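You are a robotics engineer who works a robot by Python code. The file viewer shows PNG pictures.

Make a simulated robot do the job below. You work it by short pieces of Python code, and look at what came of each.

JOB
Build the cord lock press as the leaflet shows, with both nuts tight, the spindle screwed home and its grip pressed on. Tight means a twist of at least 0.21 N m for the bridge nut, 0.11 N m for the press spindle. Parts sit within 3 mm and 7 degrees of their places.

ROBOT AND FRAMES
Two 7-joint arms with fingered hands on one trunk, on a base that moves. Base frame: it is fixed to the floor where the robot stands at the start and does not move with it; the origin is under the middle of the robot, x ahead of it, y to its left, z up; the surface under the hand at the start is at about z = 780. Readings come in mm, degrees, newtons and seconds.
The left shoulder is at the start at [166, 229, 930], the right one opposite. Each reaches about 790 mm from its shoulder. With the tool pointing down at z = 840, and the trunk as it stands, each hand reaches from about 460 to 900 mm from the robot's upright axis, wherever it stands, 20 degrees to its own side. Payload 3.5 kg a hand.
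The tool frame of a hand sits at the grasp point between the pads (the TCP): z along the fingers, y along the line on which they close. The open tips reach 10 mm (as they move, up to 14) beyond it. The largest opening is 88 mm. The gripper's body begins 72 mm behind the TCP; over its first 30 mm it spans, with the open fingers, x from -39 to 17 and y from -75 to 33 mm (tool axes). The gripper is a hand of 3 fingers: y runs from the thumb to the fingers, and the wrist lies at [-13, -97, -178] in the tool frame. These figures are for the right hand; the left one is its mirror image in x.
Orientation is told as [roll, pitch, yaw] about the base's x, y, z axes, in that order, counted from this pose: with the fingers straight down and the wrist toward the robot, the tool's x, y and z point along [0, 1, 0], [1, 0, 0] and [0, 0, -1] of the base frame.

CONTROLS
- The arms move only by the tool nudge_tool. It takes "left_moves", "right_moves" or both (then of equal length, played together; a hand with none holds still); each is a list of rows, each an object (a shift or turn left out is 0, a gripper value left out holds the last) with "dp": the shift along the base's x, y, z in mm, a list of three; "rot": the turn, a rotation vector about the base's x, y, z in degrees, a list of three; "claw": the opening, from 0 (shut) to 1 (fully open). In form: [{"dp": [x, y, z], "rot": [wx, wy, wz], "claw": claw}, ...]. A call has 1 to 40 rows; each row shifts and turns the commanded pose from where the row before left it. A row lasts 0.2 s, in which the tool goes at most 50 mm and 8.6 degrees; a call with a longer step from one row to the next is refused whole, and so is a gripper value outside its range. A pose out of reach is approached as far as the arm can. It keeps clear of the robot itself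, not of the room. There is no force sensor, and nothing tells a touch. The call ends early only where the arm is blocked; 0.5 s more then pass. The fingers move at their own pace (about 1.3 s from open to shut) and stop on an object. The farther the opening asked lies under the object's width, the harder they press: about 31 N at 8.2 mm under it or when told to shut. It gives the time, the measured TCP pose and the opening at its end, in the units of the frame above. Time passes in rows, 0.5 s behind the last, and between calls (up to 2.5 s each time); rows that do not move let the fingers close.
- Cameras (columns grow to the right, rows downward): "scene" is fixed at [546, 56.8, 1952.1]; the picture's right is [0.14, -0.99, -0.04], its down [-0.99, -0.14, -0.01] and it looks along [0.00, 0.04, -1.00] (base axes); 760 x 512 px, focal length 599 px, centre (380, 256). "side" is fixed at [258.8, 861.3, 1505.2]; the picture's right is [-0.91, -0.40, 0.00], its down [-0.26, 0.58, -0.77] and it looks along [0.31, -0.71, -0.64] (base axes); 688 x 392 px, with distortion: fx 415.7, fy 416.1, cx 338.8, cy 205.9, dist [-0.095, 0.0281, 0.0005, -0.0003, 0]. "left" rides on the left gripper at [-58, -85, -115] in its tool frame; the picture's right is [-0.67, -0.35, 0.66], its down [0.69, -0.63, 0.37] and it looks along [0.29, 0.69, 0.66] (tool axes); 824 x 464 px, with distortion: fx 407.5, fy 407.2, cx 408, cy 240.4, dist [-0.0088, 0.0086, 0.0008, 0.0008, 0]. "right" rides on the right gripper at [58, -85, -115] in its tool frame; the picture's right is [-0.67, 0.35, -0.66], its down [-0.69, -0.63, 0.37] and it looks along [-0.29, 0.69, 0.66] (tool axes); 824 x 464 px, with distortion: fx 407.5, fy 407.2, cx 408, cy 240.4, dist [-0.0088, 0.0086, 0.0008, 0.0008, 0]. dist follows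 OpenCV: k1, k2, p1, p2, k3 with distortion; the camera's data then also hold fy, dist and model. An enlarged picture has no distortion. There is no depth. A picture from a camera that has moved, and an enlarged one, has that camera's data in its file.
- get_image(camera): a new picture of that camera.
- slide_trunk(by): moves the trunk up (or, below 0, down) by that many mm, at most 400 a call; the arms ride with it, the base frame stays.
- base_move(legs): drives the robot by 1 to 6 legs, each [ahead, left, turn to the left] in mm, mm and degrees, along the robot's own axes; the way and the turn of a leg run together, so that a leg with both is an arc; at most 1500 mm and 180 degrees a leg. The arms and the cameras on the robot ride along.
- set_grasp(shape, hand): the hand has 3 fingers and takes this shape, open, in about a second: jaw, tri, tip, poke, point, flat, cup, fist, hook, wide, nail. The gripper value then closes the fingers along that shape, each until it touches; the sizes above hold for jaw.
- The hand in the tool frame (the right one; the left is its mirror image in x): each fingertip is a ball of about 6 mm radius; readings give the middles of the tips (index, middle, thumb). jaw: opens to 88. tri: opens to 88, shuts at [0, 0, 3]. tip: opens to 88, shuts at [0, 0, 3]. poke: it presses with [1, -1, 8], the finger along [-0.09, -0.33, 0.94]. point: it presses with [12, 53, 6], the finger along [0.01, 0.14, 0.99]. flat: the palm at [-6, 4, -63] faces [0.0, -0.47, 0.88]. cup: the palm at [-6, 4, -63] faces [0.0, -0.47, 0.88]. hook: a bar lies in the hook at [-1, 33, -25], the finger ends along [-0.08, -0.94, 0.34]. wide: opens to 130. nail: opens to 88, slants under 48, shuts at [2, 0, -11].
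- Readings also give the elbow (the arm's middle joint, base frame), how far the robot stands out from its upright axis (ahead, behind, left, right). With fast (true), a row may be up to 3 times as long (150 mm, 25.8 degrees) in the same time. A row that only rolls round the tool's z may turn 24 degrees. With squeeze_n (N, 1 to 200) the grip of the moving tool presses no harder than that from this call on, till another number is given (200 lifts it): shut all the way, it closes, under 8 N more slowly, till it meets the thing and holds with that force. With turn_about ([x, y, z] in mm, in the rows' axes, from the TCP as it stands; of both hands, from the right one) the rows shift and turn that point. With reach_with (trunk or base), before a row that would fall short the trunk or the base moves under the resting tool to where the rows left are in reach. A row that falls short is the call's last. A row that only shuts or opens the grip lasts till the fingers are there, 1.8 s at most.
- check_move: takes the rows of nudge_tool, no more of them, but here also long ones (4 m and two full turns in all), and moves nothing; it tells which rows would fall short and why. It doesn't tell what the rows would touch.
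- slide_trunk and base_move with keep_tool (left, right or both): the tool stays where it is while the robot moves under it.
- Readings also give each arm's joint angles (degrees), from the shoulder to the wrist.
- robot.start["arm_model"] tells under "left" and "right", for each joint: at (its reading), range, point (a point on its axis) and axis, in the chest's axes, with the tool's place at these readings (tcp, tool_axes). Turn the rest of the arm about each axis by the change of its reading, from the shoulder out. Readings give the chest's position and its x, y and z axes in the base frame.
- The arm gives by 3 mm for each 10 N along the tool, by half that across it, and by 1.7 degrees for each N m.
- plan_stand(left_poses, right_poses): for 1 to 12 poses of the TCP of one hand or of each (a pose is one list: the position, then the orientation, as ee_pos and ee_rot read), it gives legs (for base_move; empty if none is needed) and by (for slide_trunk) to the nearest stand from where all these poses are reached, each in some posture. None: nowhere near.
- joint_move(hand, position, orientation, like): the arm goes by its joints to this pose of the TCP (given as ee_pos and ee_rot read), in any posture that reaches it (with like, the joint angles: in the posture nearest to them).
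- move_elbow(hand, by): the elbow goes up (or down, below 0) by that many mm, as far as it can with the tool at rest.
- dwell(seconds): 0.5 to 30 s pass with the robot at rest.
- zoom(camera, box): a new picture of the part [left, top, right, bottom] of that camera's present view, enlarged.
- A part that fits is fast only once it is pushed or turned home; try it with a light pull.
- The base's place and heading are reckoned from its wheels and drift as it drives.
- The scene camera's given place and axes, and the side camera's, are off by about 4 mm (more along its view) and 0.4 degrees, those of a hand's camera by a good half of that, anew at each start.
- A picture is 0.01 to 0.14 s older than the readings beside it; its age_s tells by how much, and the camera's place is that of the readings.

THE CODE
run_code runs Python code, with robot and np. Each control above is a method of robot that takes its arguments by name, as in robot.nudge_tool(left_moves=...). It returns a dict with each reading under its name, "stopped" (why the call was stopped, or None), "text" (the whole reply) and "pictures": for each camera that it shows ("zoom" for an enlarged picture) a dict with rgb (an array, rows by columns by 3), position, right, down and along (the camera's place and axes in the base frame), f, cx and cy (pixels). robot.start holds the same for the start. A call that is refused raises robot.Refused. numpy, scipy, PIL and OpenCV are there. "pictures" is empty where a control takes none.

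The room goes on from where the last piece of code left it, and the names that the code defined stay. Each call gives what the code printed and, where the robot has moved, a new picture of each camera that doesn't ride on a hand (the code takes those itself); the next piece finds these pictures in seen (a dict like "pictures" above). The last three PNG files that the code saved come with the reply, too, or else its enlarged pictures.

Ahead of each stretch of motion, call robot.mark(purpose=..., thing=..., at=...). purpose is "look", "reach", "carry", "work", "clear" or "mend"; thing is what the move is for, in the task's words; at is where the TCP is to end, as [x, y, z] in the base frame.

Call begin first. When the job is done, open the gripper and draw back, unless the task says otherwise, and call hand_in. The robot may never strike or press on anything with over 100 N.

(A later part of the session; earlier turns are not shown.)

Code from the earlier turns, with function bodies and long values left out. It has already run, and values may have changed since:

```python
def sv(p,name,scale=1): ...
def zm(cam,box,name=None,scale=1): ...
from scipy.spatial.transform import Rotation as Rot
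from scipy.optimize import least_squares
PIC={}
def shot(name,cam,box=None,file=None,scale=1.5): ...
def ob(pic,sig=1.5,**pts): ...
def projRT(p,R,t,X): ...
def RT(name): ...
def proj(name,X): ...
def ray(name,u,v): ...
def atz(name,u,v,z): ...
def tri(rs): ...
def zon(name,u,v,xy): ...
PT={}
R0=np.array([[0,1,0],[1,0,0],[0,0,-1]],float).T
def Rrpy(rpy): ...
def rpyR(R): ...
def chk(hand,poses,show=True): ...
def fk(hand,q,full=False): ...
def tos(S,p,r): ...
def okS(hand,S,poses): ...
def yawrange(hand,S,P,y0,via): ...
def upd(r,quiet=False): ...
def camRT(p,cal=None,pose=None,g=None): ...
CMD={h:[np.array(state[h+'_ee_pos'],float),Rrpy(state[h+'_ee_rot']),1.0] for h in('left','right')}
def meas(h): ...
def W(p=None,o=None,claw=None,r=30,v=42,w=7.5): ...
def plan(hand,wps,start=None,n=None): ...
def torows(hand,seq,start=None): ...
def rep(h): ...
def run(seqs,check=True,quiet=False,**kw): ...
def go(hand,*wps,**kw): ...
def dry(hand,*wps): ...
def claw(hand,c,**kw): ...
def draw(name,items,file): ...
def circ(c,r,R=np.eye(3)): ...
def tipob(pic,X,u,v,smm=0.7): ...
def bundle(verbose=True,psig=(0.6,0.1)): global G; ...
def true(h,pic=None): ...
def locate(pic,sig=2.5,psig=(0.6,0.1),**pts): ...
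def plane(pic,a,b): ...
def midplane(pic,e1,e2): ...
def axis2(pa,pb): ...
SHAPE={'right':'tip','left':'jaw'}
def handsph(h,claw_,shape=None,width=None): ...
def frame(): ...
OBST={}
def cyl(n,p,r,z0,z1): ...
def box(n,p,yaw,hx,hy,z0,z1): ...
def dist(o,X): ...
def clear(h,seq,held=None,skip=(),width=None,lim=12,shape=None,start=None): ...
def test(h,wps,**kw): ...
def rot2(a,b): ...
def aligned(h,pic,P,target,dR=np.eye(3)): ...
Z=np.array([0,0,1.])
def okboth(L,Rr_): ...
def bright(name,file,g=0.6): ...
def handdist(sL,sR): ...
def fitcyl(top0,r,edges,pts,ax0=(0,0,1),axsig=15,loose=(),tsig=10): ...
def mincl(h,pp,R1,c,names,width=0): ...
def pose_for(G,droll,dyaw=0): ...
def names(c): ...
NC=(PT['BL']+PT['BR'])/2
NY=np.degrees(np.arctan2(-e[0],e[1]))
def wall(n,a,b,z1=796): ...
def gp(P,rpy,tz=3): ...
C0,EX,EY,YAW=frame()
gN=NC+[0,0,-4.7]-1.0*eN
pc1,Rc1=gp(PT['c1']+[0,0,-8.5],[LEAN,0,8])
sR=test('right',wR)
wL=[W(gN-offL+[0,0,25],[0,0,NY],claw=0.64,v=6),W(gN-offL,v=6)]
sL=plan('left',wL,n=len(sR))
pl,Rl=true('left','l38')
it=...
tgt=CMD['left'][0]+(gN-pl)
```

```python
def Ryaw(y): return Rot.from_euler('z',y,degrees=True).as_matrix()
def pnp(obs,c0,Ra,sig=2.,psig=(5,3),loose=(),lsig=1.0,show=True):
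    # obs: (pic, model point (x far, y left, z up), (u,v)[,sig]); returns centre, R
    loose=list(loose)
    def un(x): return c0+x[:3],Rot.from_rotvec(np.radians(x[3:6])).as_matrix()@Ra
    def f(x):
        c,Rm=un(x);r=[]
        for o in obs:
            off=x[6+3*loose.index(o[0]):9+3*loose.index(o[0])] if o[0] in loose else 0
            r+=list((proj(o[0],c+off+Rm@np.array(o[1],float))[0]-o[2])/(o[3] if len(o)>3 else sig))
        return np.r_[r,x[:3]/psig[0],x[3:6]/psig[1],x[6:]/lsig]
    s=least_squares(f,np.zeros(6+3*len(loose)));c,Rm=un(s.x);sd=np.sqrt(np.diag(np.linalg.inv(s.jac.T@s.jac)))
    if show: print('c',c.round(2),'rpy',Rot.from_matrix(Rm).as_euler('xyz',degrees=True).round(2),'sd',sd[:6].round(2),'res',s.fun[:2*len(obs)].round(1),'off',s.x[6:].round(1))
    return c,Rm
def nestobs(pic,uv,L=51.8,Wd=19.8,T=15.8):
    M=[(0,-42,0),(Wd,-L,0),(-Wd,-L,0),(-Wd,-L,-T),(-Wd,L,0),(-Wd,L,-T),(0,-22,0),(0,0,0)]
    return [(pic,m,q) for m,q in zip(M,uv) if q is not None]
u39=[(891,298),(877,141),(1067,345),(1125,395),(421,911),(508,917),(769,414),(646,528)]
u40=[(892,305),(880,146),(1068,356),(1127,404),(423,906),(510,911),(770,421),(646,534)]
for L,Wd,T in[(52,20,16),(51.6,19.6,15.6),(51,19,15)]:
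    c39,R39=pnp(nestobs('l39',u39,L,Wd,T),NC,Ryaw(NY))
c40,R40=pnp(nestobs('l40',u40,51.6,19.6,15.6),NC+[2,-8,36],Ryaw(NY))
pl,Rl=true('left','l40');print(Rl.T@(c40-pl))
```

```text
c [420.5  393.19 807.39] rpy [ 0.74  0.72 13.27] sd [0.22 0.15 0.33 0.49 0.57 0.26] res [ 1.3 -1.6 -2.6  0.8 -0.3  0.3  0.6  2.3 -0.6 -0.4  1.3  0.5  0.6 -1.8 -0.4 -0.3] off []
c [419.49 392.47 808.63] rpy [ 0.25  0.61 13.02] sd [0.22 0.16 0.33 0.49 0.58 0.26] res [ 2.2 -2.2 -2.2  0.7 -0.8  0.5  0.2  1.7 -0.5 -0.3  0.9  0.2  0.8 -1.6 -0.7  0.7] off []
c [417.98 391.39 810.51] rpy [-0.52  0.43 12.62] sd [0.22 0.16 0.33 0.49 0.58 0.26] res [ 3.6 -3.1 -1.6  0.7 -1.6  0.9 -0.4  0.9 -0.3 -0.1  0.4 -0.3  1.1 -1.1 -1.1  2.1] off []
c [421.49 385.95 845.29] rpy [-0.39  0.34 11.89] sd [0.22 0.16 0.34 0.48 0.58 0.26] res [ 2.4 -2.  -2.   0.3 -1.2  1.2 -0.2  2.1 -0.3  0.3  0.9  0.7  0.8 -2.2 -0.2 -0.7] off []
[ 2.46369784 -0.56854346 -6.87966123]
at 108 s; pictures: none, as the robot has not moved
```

```python
sd=lambda pic,uv:[(pic,m,q) for m,q in zip([(0,42,0),(0,22,0),(0,0,0),(0,-22,0),(-20,52,0),(20,52,0),(-20,52,-16),(20,52,-16)],uv) if q is not None]
c40,R40=pnp(nestobs('l40',u40,52,20,16)+sd('sd40',[(452,441),(465,385),(478,326),(490,268),(516,484),(379,459),(512,517),(378,492)]),NC+[2,-8,36],Ryaw(NY),loose=['sd40'])
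c40b,R40b=pnp(nestobs('l40',u40,52,20,16),NC+[2,-8,36],Ryaw(NY))
pl,Rl=meas('left')
Hc=Rl.T@(c40-pl);HR=Rl.T@R40;print(Hc)
def boxsph(Hc,HR,hx,hy,T,r=None):
    r=r or T/2
    return [(Hc+HR@np.array([x,y,-T/2]),r) for x in np.linspace(-hx+r*.6,hx-r*.6,3) for y in np.linspace(-hy+r*.6,hy-r*.6,9)]
def toolfor(c,Rm,Hc,HR):
    Rt=Rm@HR.T;return np.array(c)-Rt@Hc,Rt
CH=(PT['hL']+PT['hR'])/2
pt,Rt=toolfor(CH+[0,0,20+5+16],Ryaw(YAW),Hc,HR);print(pt,rpyR(Rt))
pt=pt-[0.6,-0.4,-0.5]
del OBST['nest']
wL=[W([432,200,848],Rt,r=50,v=30),W(pt-72*EX+[0,0,10],r=35,v=30),W(pt-12*EX+[0,0,5],r=8,v=16),W(pt,v=8)]
sL=test('left',wL,held=boxsph(Hc,HR,20,52,16),width=36,lim=20)
```

```text
c [422.46 386.66 844.09] rpy [-0.01  0.35 12.04] sd [0.2  0.15 0.31 0.41 0.51 0.22] res [ 1.4 -1.4 -2.5  0.1 -0.7  1.2  0.3  2.8 -0.3  0.1  1.3  0.8  0.4 -2.4 -0.  -1.5  0.4  0.5 -0.1  0.3 -0.4  0.1 -0.4  0.5 -0.3 -0.4 -0.1  0.   0.8
 -0.9  0.4 -0.4] off [ 0.1  0.6 -0.2]
c [422.51 386.68 844.01] rpy [ 0.11  0.46 12.14] sd [0.22 0.16 0.34 0.48 0.57 0.26] res [ 1.5 -1.4 -2.4  0.3 -0.7  1.   0.2  2.7 -0.4  0.2  1.2  1.   0.6 -2.5  0.1 -1.6] off []
[ 2.93718655  0.53387311 -5.68117385]
[526.26995175 108.42318612 834.27339769] [ 0.20113224 -0.34849908  9.05037061]
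rows 17 near: {'colL': (6.3, 'held', 16), 'colR': (7.3, 'held', 14), 'dR': (5.2, 'held', 16), 'dL': (5.5, 'held', 16)}
every row is in reach
at 108 s; pictures: scene, side
```

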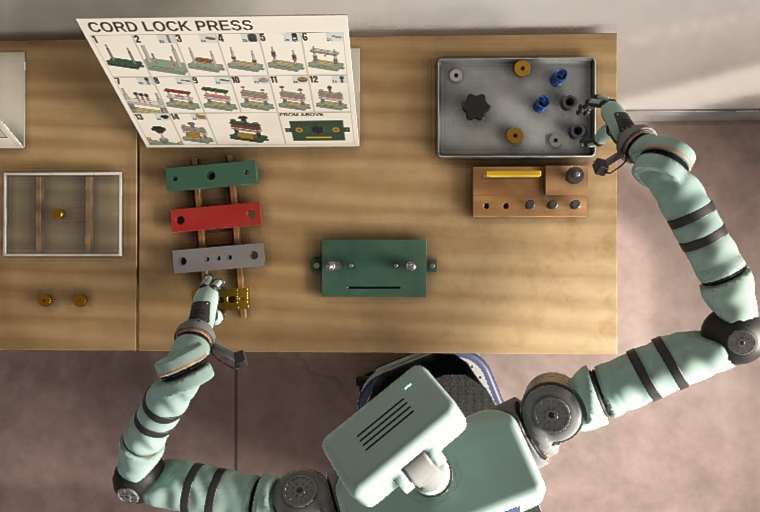

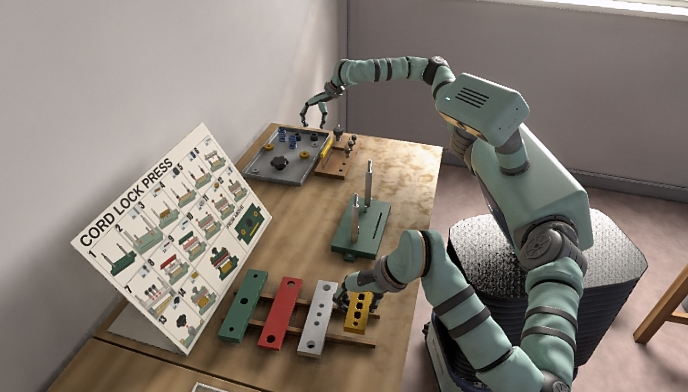

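```python
robot.mark(purpose='carry',thing='brass nest',at=pt.tolist())
run({'left':sL})
shot('l41','left',None,'l41.png',2)
shot('sc41','scene',[305,220,445,315],'sc41.png',2)
shot('sd41','side',[330,192,400,250],'sd41.png',2)
```

```text
left t 112.3 pos [526.8 107.7 834.1] rot [-0.1, -0.6, 8.9] err [ 1.1 -1.1 -0.7] [-0.3 -0.3 -0.2] w 28.6 tips [[-3.7, 24.1, 3.5], [8.9, 24.1, 3.2], [0.8, -23.5, 1.6]]
at 112 s; pictures: scene, side, l41.png, sc41.png, sd41.png
```

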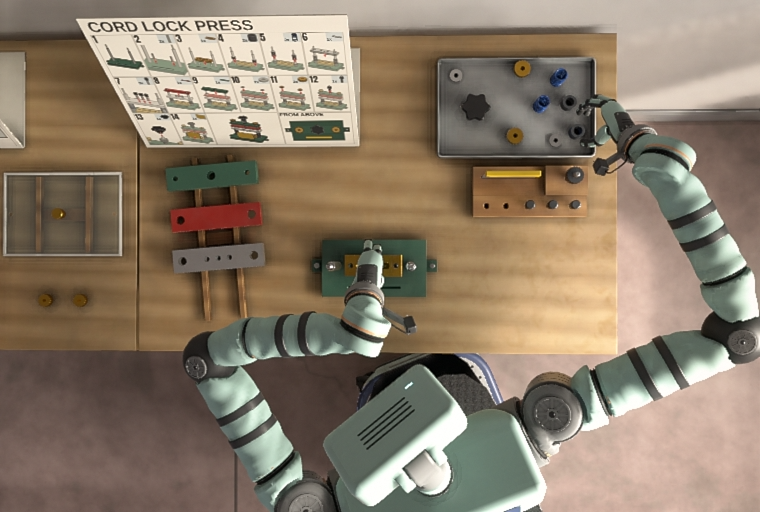

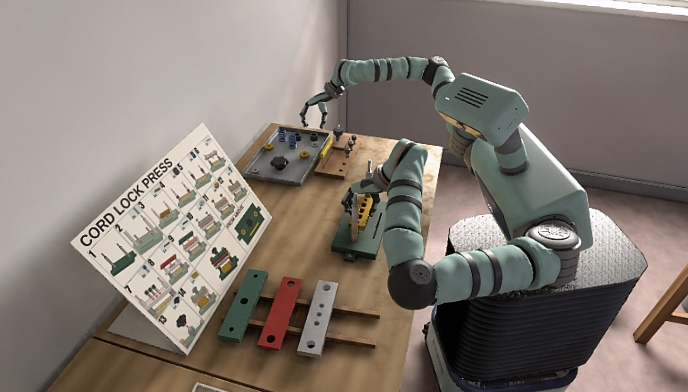

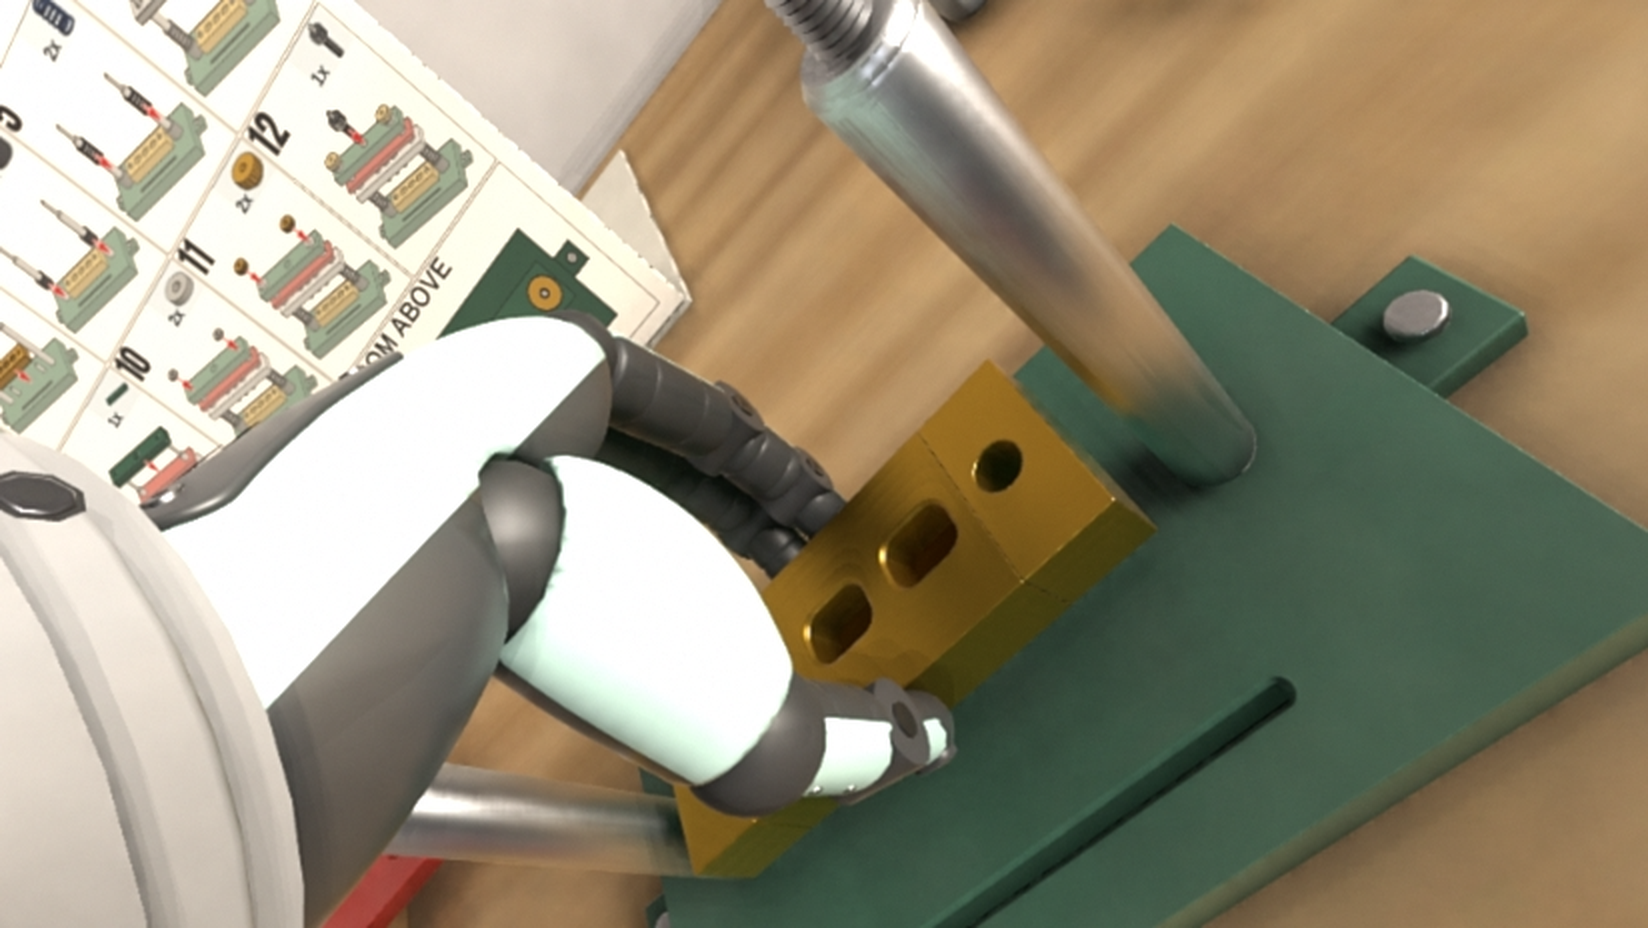

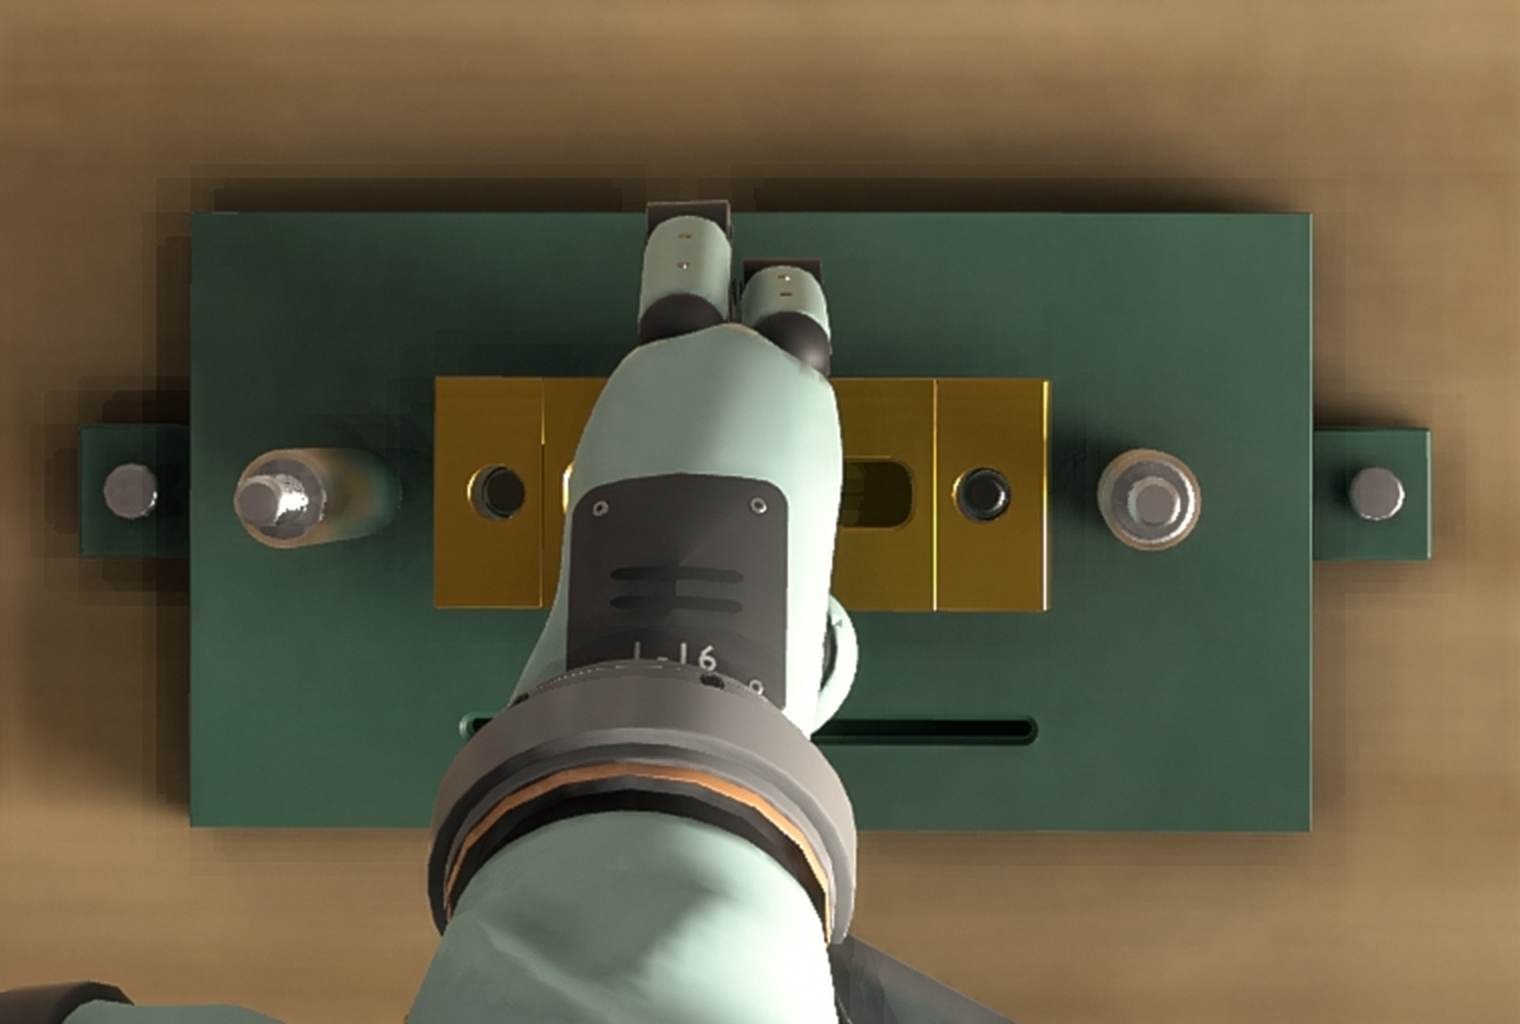

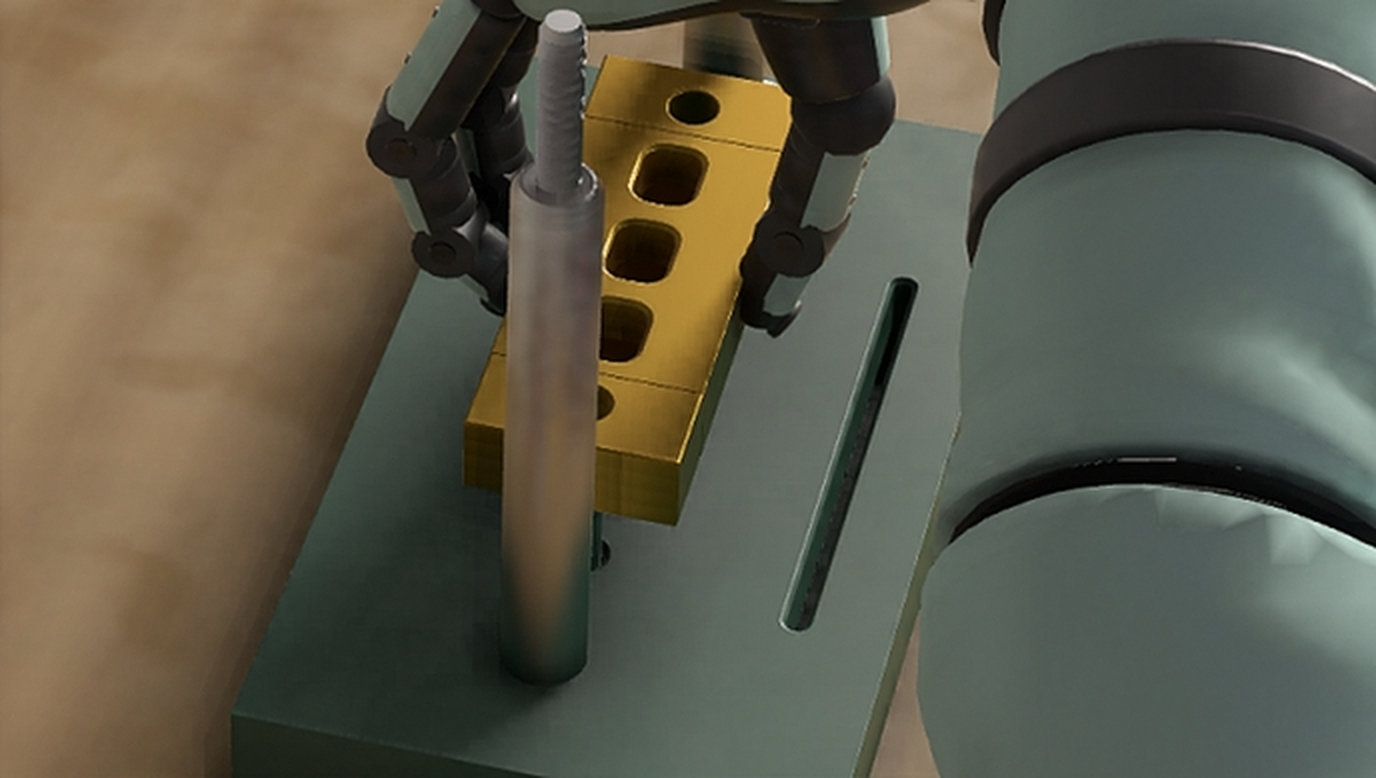

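```python
shot('sc41a','scene',[345,255,405,277],'sc41a.png',2)
locate('l41',2.5,(1.2,0.15),bFR=(1173,224))
o=[('sc41',(0,42,0),(496,492)),('sc41',(0,-42,0),(983,494)),('sc41',(20,52,0),(435,376)),('sc41',(-20,52,0),(434,607)),('sc41',(20,-52,0),(1050,379)),('sc41',(-20,-52,0),(1049,611)),
('sd41',(0,-42,0),(693,107)),('sd41',(0,-22,0),(670,176)),('sd41',(0,0,0),(643,250)),('sd41',(-20,52,0),(681,461)),('sd41',(20,52,0),(464,422)),('sd41',(-20,52,-16),(676,526)),('sd41',(20,52,-16),(464,485)),('sd41',(20,-52,0),(603,55))]
o+=nestobs('l41',[(997,465),(988,359),(1114,498),(1157,528),(694,873),(756,877),(918,543),(838,622)],52,20,16)
c41,R41=pnp(o,CH+[0,0,41],Ryaw(YAW),loose=['l41'])
print(CH,YAW,(PT['hL']-PT['hR']))
```

```text
locate [0.44 0.07 0.4 ] res [-0.1 -0.1]
c [526.51 111.13 837.45] rpy [-2.56  0.43  7.83] sd [0.1  0.13 0.2  0.24 0.46 0.11] res [ 1.2  0.3  0.1  0.5  3.3  0.4  3.2  0.4 -4.1 -0.1 -4.1  0.3 -0.2  0.6 -1.  -0.4 -1.3  0.5 -0.4 -0.5 -0.1 -1.1  1.1 -1.4  0.1 -1.   0.4  1.6  0.7
 -0.9 -1.5 -0.9 -1.2  0.8  0.6  2.2  1.   0.2  1.1 -0.3 -0.1 -0.5 -0.3 -0.6] off [-0.  -1.   1.4]
[526.30409437 111.38262578 798.96798923] 7.9919155097966845 [-11.63003192  83.2452426   -0.02722665]
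at 112 s; pictures: sc41a.png
```

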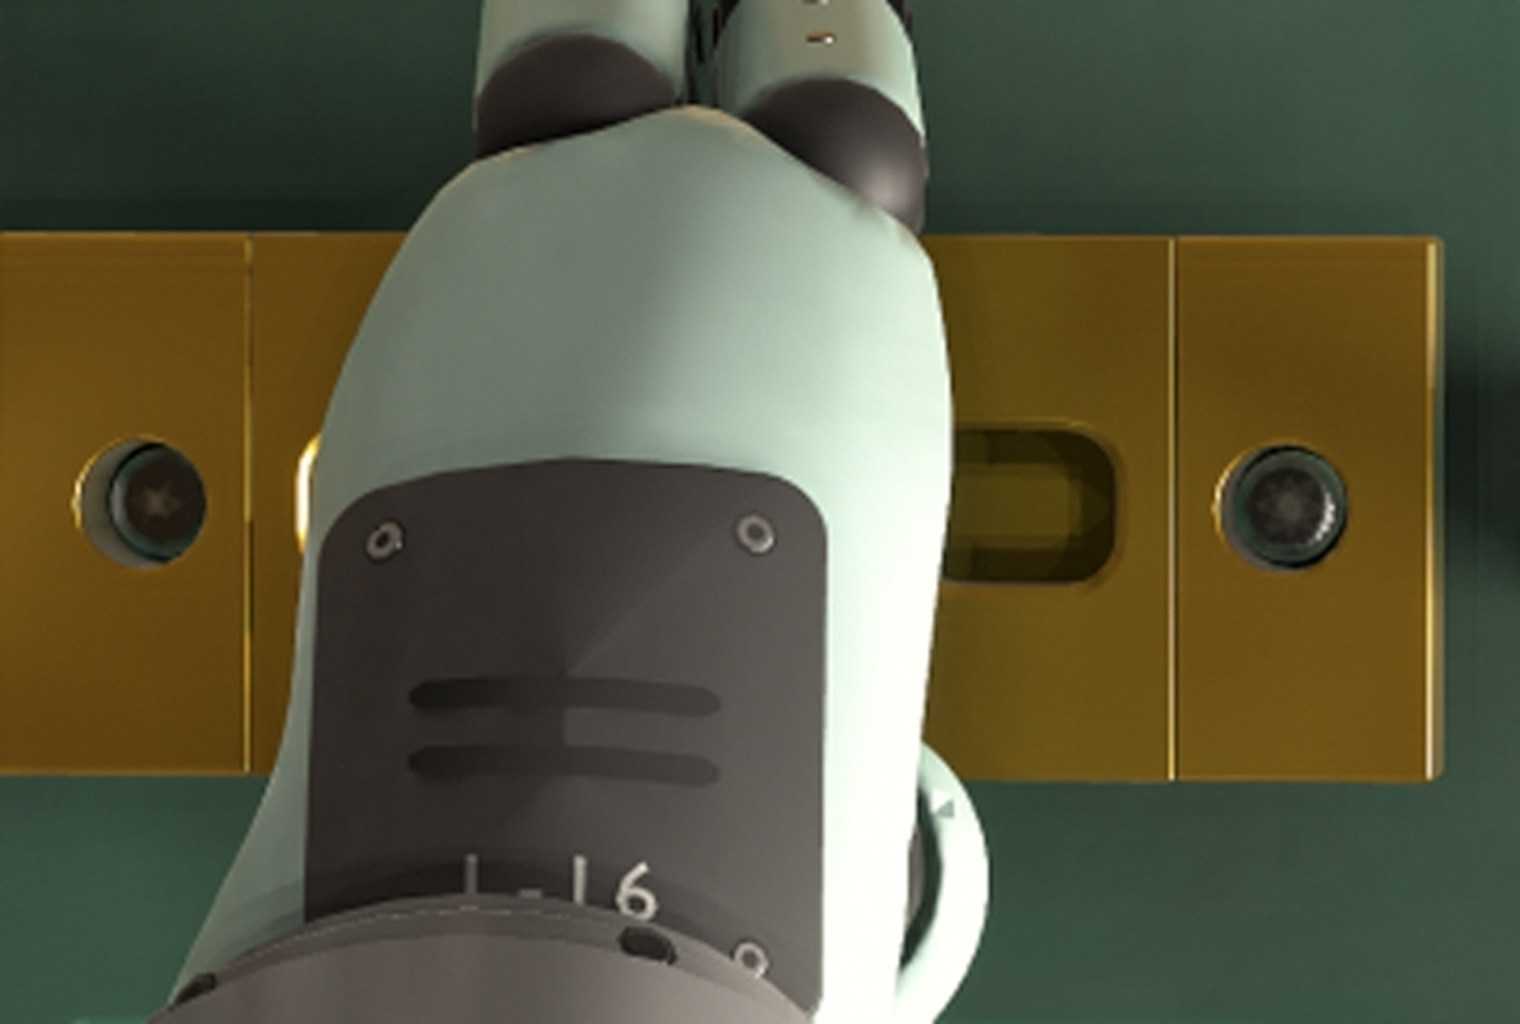

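```python
o=[('sc41',(0,42,0),(496,492)),('sc41',(0,-42,0),(983,494)),('sc41',(20,53,0),(435,376)),('sc41',(-20,53,0),(434,607)),('sc41',(20,-53,0),(1050,379)),('sc41',(-20,-53,0),(1049,611)),
('sd41',(0,-42,0),(693,107)),('sd41',(0,-22,0),(670,176)),('sd41',(0,0,0),(643,250)),('sd41',(-20,53,0),(681,461)),('sd41',(20,53,0),(464,422)),('sd41',(-20,53,-16),(676,526)),('sd41',(20,53,-16),(464,485)),('sd41',(20,-53,0),(603,55))]
c41,R41=pnp(o,CH+[0,0,41],Ryaw(YAW))
ol=nestobs('l41',[(997,465),(988,359),(1114,498),(1157,528),(694,873),(756,877),(918,543),(838,622)],52.8,19.8,15.8)
c41,R41=pnp(o+ol,CH+[0,0,41],Ryaw(YAW),loose=['l41'])
a,Ra=pnp(ol,CH+[0,0,41],Ryaw(YAW))
pl,Rl=true('left','l41');print('in hand now',Rl.T@(a-pl),Rot.from_matrix(R0@Rl.T@Ra).as_euler('xyz',degrees=True))
a,Ra=pnp(nestobs('l40',u40,52.8,19.8,15.8),NC+[2,-8,36],Ryaw(NY))
p4=np.array([422.6,383.7,838.4]);R4=Rrpy([0.2,0,13.1]);print('in hand before',R4.T@(a-p4),Rot.from_matrix(R0@R4.T@Ra).as_euler('xyz',degrees=True))
```

```text
c [526.49 111.05 837.63] rpy [-2.21  0.31  7.91] sd [0.1  0.13 0.21 0.28 0.56 0.12] res [ 1.2  0.5  0.3  0.4  0.4  0.6  0.4  0.7 -1.1 -0.2 -0.9  0.2 -0.3  0.6 -0.9 -0.6 -1.2  0.  -0.7  0.3 -0.5 -0.3  0.7 -0.4 -0.5 -0.   0.9  0.1] off []
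c [526.5  111.05 837.64] rpy [-2.26  0.26  7.95] sd [0.1  0.13 0.2  0.23 0.46 0.11] res [ 1.2  0.6  0.3  0.3  0.4  0.7  0.5  0.8 -1.1 -0.3 -0.9  0.1 -0.3  0.5 -1.  -0.7 -1.2  0.  -0.6  0.4 -0.5 -0.2  0.7 -0.3 -0.4 -0.   0.8 -0.1  0.4
  0.3 -0.1 -0.5 -0.4 -0.3  0.5  0.9  0.2  0.1 -0.4 -0.4 -0.1  0.2 -0.1 -0.3] off [ 0.6 -0.2  0.1]
c [527.26 110.95 837.51] rpy [-1.96  0.01  8.23] sd [0.36 0.24 0.52 0.64 0.86 0.38] res [ 0.4  0.3 -0.3 -0.3 -0.3 -0.5  0.1  0.6  0.4  0.3 -0.5 -0.2  0.1  0.2  0.  -0.3] off []
in hand now [ 3.13084868  0.53982283 -3.01422191] [-1.86013474  0.64341324 -0.67417851]
c [422.85 387.34 843.07] rpy [-0.34  0.05 11.92] sd [0.23 0.16 0.35 0.48 0.59 0.26] res [ 0.3  0.4 -0.8  0.  -0.1  0.1  0.3  0.7 -0.3  0.1  0.4  0.2 -0.  -1.1  0.2 -0.7] off []
in hand before [ 3.50791551  1.07204206 -4.66184086] [-0.5369265   0.04515919 -1.18226384]
at 112 s; pictures: none, as the robot has not moved
```

```python
bc=c41+R41@[0,0,-16]
dR_=Rot.from_rotvec(np.radians(2.6)*EX+np.radians(-0.25)*EY).as_matrix()
p1_,R1_=aligned('left','l41',bc,[bc[0]-0.2,bc[1]+0.65,bc[2]],dR_)
robot.mark(purpose='carry',thing='brass nest',at=(p1_-[0,0,22.3]).tolist())
go('left',W(p1_,R1_,v=3,w=1.5,r=0.5),W(p1_-[0,0,7],v=3,r=1),W(p1_-[0,0,22.3],v=5))
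shot('sd42','side',[330,192,400,250],'sd42.png',2)
shot('l42','left',None,'l42.png',2)
```

```text
left t 114.2 pos [524.8 108.6 811.5] rot [2.9, -0.7, 8.8] err [-0.7 -0.3 -0.8] [ 0.1 -0.  -0.2] w 28.6 tips [[-3.7, 24.1, 3.5], [8.9, 24.1, 3.2], [0.8, -23.5, 1.6]]
at 114 s; pictures: scene, side, sd42.png, l42.png
```

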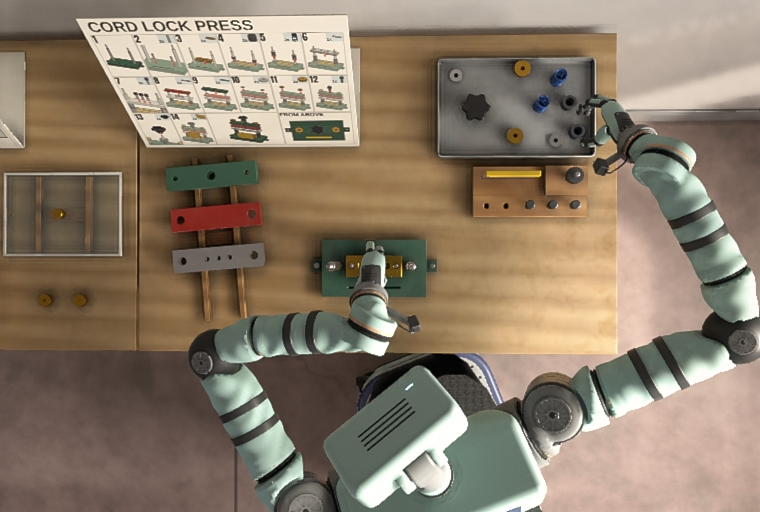

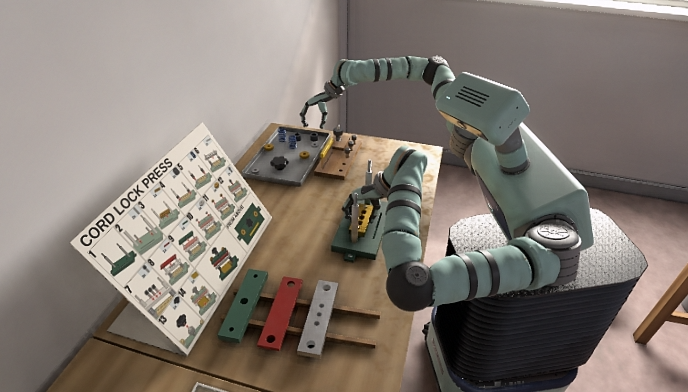

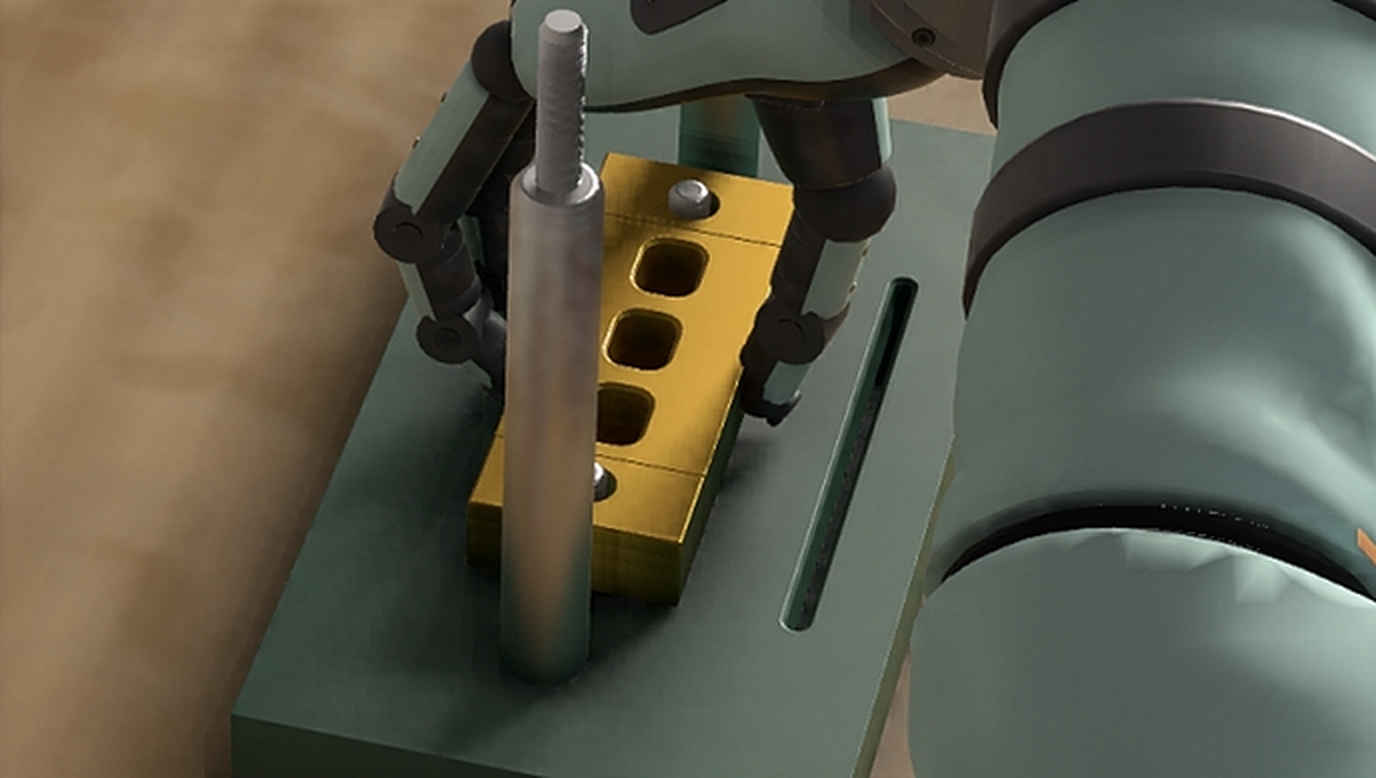

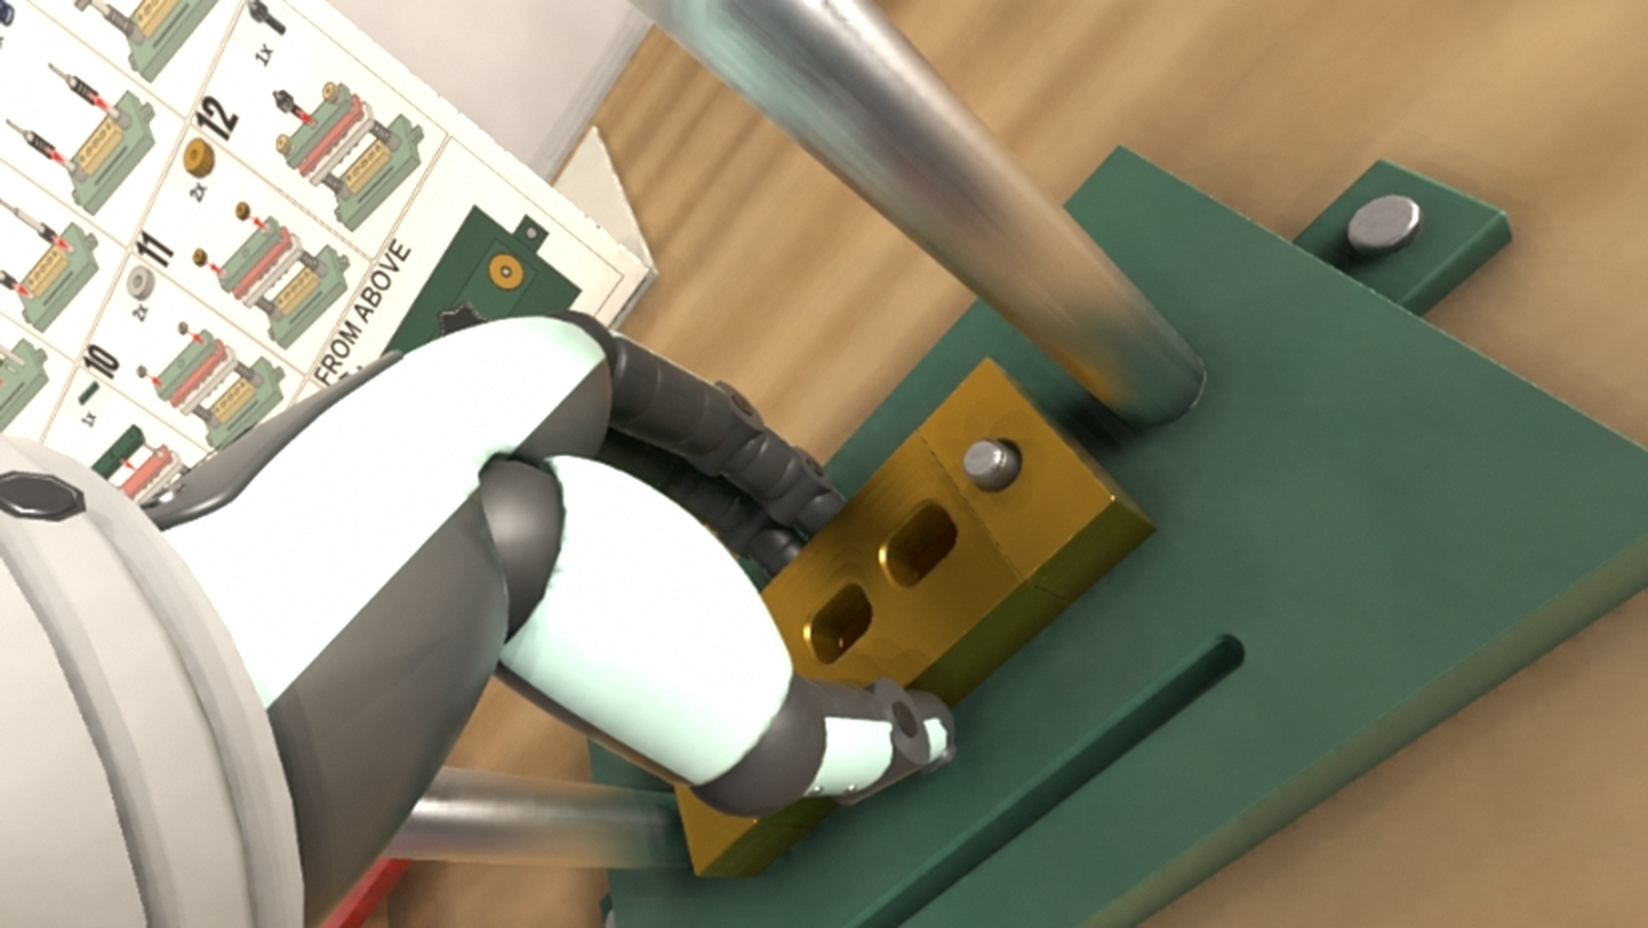

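```python
box('nest',C0,YAW,20,53,799,815)
locate('r38',2.0,(1.2,0.15),c1=(778,631),c2=(866,210),w1=(354,614))
pr,Rr=np.array([832.7,-236.8,839.]),None
R1c,t1c=RT('r38');R0c,t0c=camRT(PIC['r38']);pr=(R1c@R0c.T)@(pr-t0c)+t1c
offR=pr-CMD['right'][0];print('offR',offR)
SC=(PT['SL']+PT['SR'])/2;eS=PT['SL']-PT['SR'];eS/=np.linalg.norm(eS);SY=np.degrees(np.arctan2(-eS[0],eS[1]))
p0=CMD['left'][0]
robot.mark(purpose='clear',thing='brass nest',at=(SC+[0,0,48]).tolist())
claw('left',0.6)
wL=[W(p0+[0,0,28],v=14,r=12),W(p0-70*EX+[0,0,55],[0,0,10],r=40,v=34),W([440,240,875],[0,0,SY],r=50),W(SC+[0,0,48],claw=0.68)]
sL=plan('left',wL);clear('left',sL)
sR=plan('right',[W(pc1-offR,v=6)],n=len(sL));clear('right',sR)
robot.mark(purpose='reach',thing='first spacer (right hand), silver plate (left hand)',at=pc1.tolist())
run({'left':sL,'right':sR})
shot('r43','right',[280,210,520,400],'r43.png',2)
shot('sd43','side',[330,192,400,250],'sd43.png',2)
draw('r43',[(circ(PT['c1'],r_),'red') for r_ in(13.2,8.5)],'r43.png')
```

```text
locate [ 0.54 -0.26 -0.75] res [-0.2 -0.1 -0.3  0.1  0.4  0.1]
offR [-1.00511395 -0.14861304 -0.95399458]
left t 115.6 pos [524.4 108.7 812.6] rot [2.9, -0.7, 8.9] err [-1.1 -0.2  0.3] [ 0.1 -0.  -0.1] w 53.7 tips [[-4.8, 32.5, 3.0], [8.3, 32.7, 2.8], [0.3, -34.3, 3.3]]
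rows 13 near: {'base': (5.4, 'thumb', 0), 'nest': (5.1, 'middle', 0), 'colL': (8.7, 'middle', 5)}
rows 13 near: {'c1': (6.4, 'thumb', 12), 'c2': (6.6, 'index', 12), 'tw2': (7.9, 'thumb', 12), 'table': (7.3, 'middle', 12), 'tw1': (9.7, 'middle', 12)}
left t 119.3 pos [498.2 410.7 853.3] rot [0.2, -0.1, 13.0] err [-0.1 -1.2  0. ] [ 0.2 -0.1  0.2] w 59.7 tips [[-4.8, 34.9, 3.2], [8.2, 35.1, 3.0], [-0.3, -36.0, 2.9]]
right t 119.3 pos [ 834.8 -234.9  799.3] rot [19.9, 0.2, 8.1] err [-0.5  1.9  1.1] [-0.1  0.2  0.1] w 39.9 tips [[7.4, 26.9, 3.3], [-7.3, 28.1, 3.6], [-0.3, -27.3, 2.5]]
at 119 s; pictures: scene, side, sd43.png, r43.png
```

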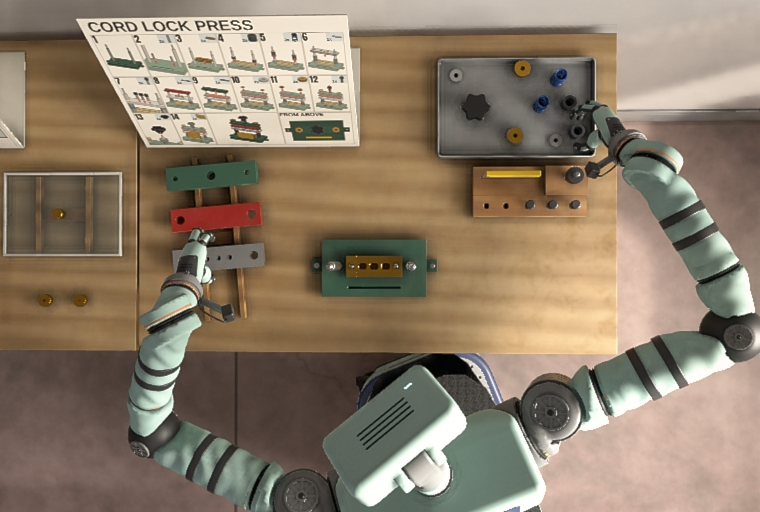

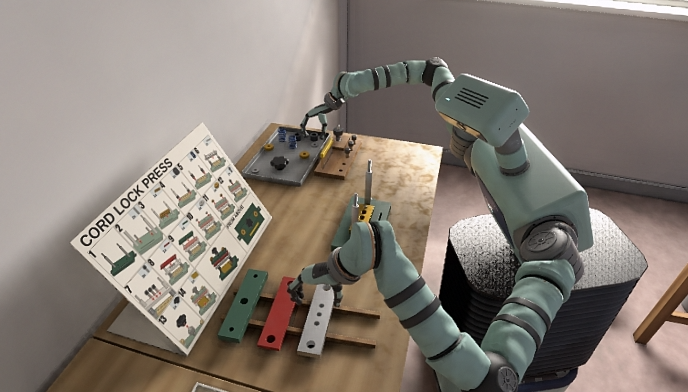

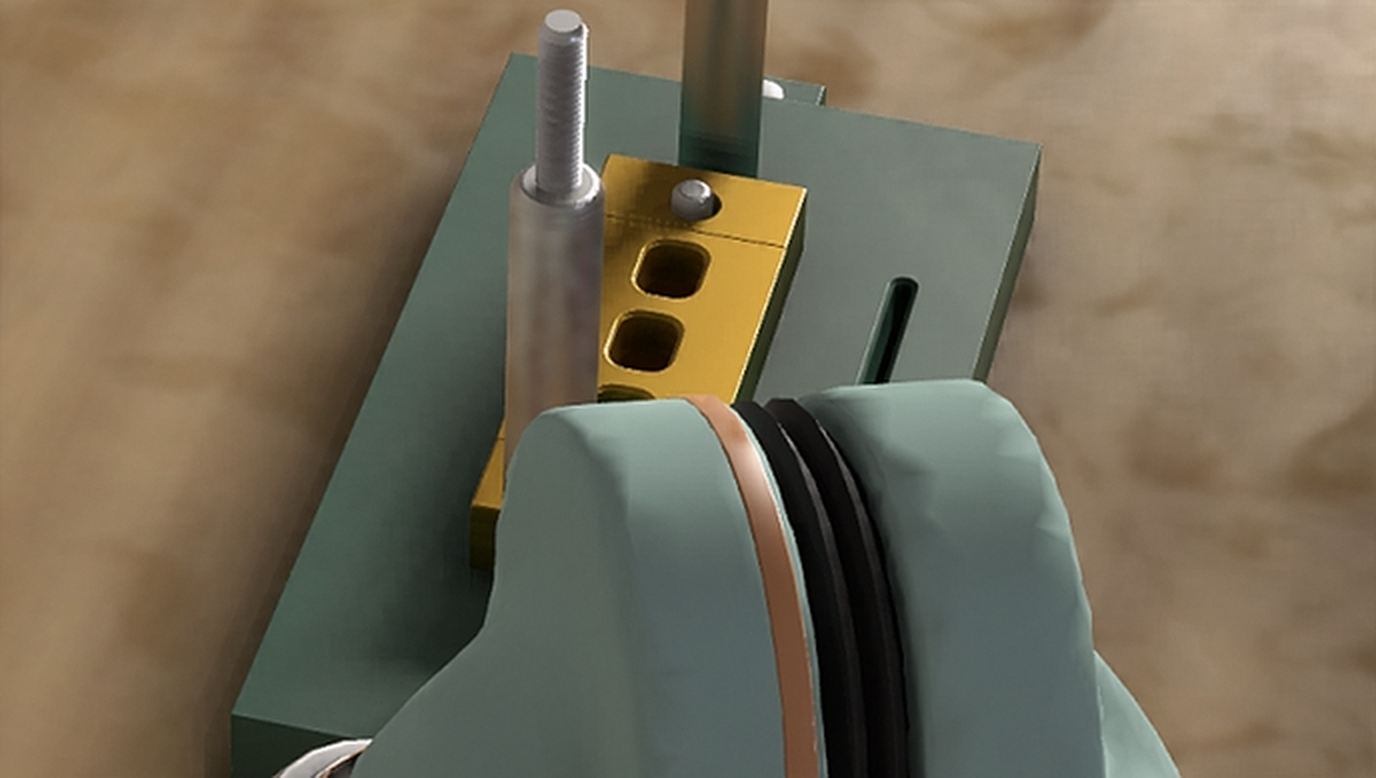

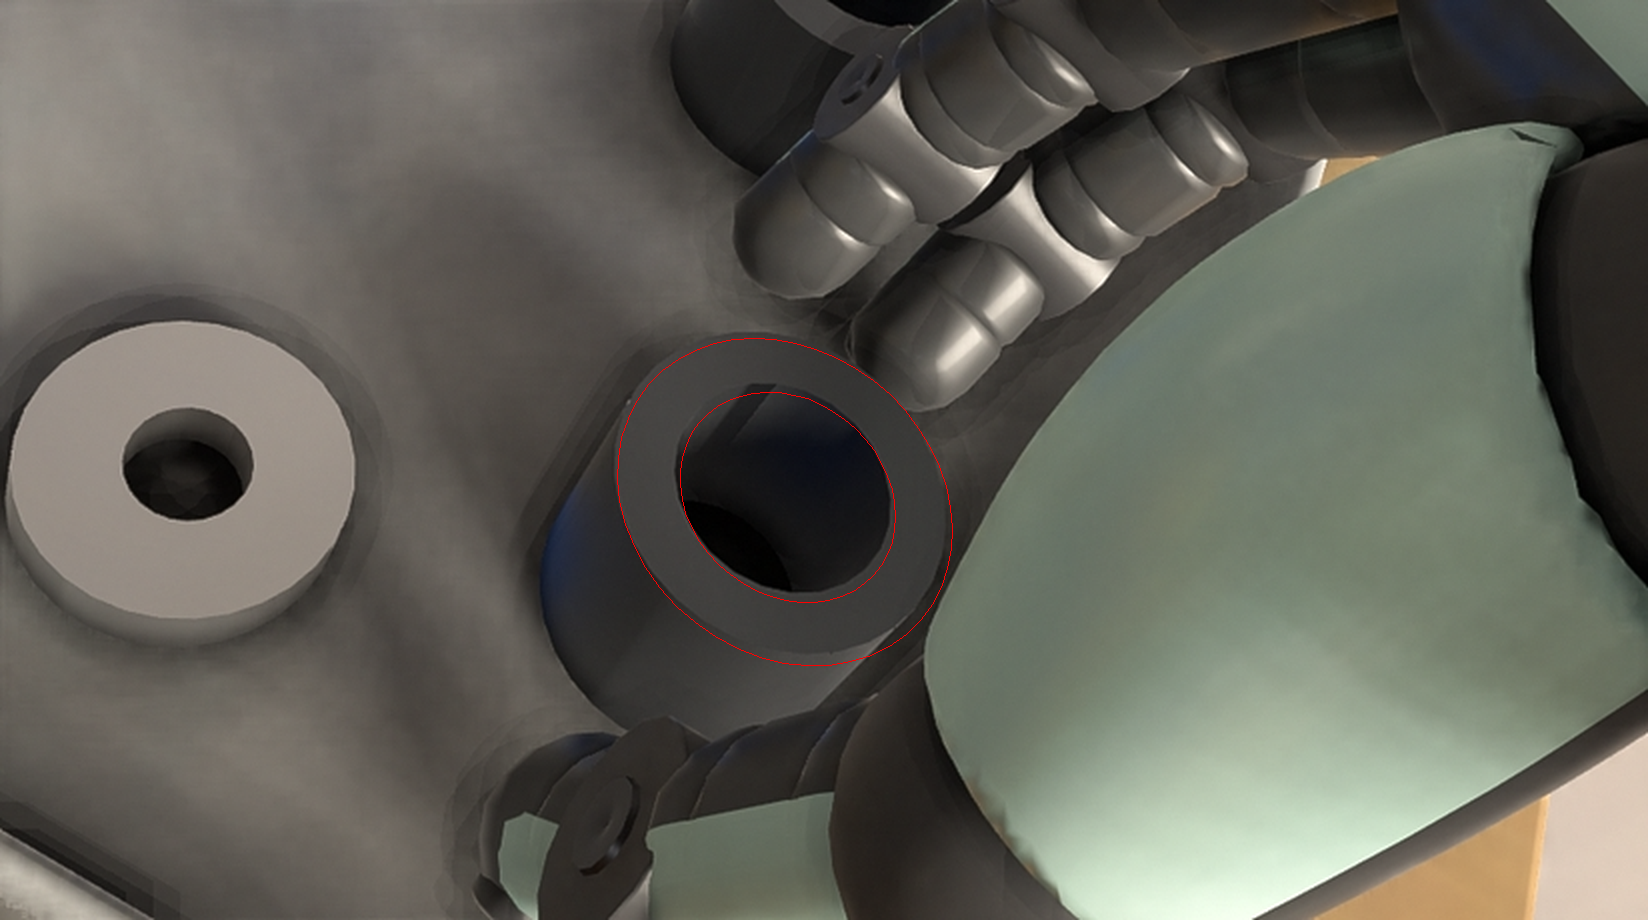

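```python
locate('r43',2.0,(1.2,0.15),c1=(783,488),w1=(188,464))
pr,Rr=true('right','r43');print('axis point in tool',Rr.T@(PT['c1']+[0,0,-8.5]-pr),pr-CMD['right'][0])
def fittube(T0,a0,rings,edges=(),sig=2.,tsig=5,asig=6,loose=(),lsig=1.0):
    # rings: (pic, r, depth, [(u,v)..]); edges: (pic,r,[(u,v)..])
    B=rot2(Z,np.array(a0,float)/np.linalg.norm(a0));loose=list(loose);th=np.linspace(0,2*np.pi,361)
    def un(x):
        a=B@np.array([x[3],x[4],1.]);return np.array(T0)+x[:3],a/np.linalg.norm(a)
    def f(x):
        T,a=un(x);Ba=rot2(Z,a);res=[]
        off=lambda pic: x[5+3*loose.index(pic):8+3*loose.index(pic)] if pic in loose else 0
        for pic,r,dep,uv in rings:
            c=T+off(pic)-dep*a;C=proj(pic,c+(np.c_[np.cos(th),np.sin(th),0*th]*r)@Ba.T);cc=proj(pic,c)[0]
            for q in np.array(uv,float):
                if r==0: res+=list((cc-q)/sig);continue
                i=np.linalg.norm(C[:-1]-q,axis=1).argmin();t=C[i+1]-C[i-1 if i else -2];n=np.array([t[1],-t[0]])/np.linalg.norm(t)
                if n@(C[i]-cc)<0:n=-n
                res.append((q-C[i])@n/sig)
        for pic,r,uv in edges:
            for u,v in uv:
                t,d=ray(pic,u,v);n=np.cross(d,a);n/=np.linalg.norm(n);p=PIC[pic];TT=T+off(pic)
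                res.append((abs((TT-t)@n)-r)/(sig*np.linalg.norm(TT-t)/p['f']/p['scale']))
        nn[0]=len(res)
        return np.r_[res,x[:3]/tsig,x[3:5]/np.radians(asig),x[5:]/lsig]
    nn=[0];s=least_squares(f,np.zeros(5+3*len(loose)),x_scale=[1,1,1,.02,.02]+[1]*(3*len(loose)),diff_step=None)
    T,a=un(s.x);sd=np.sqrt(np.diag(np.linalg.inv(s.jac.T@s.jac)))
    print('top',T.round(2),'tilt xy',np.degrees(np.arctan2(a[:2],a[2])).round(1),'sd',sd[:3].round(2),np.degrees(sd[3:5]).round(1),'res',s.fun[:nn[0]].round(1),'off',s.x[5:].round(1));return T,a
def drawtube(pic,T,a,specs,file):
    Ba=rot2(Z,a);draw(pic,[(circ(T-d*a,r,Ba),'red') for r,d in specs],file)
robot.mark(purpose='reach',thing='first spacer',at=pc1.tolist())
claw('right',0.0,squeeze_n=12)
shot('r44','right',[280,210,520,400],'r44.png',2)
robot.mark(purpose='carry',thing='first spacer',at=(pc1+[0,0,40]).tolist())
go('right',W(CMD['right'][0]+[0,0,40],v=12))
shot('r45','right',[280,210,520,400],'r45.png',2)
```

```text
locate [ 0.01 -0.67 -0.1 ] res [0. 0. 0. 0.]
axis point in tool [-1.84282768 -0.72971117  4.45796673] [-0.43902891  1.18771884  1.04324119]
right t 120.6 pos [ 834.8 -234.9  799.1] rot [19.9, 0.2, 8.1] err [-0.5  1.9  0.9] [-0.1  0.2  0.1] w 19.8 tips [[6.6, 15.2, 3.2], [-6.8, 16.1, 2.4], [0.0, -16.1, 1.6]]
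right t 122.0 pos [ 835.2 -236.7  836.9] rot [20.0, 0.4, 8.1] err [-0.1  0.1 -1.3] [-0.1  0.4  0.1] w 18.8 tips [[7.6, 13.6, 2.6], [-8.8, 15.9, 2.9], [0.0, -16.1, 1.6]]
at 122 s; pictures: scene, side, r44.png, r45.png
```

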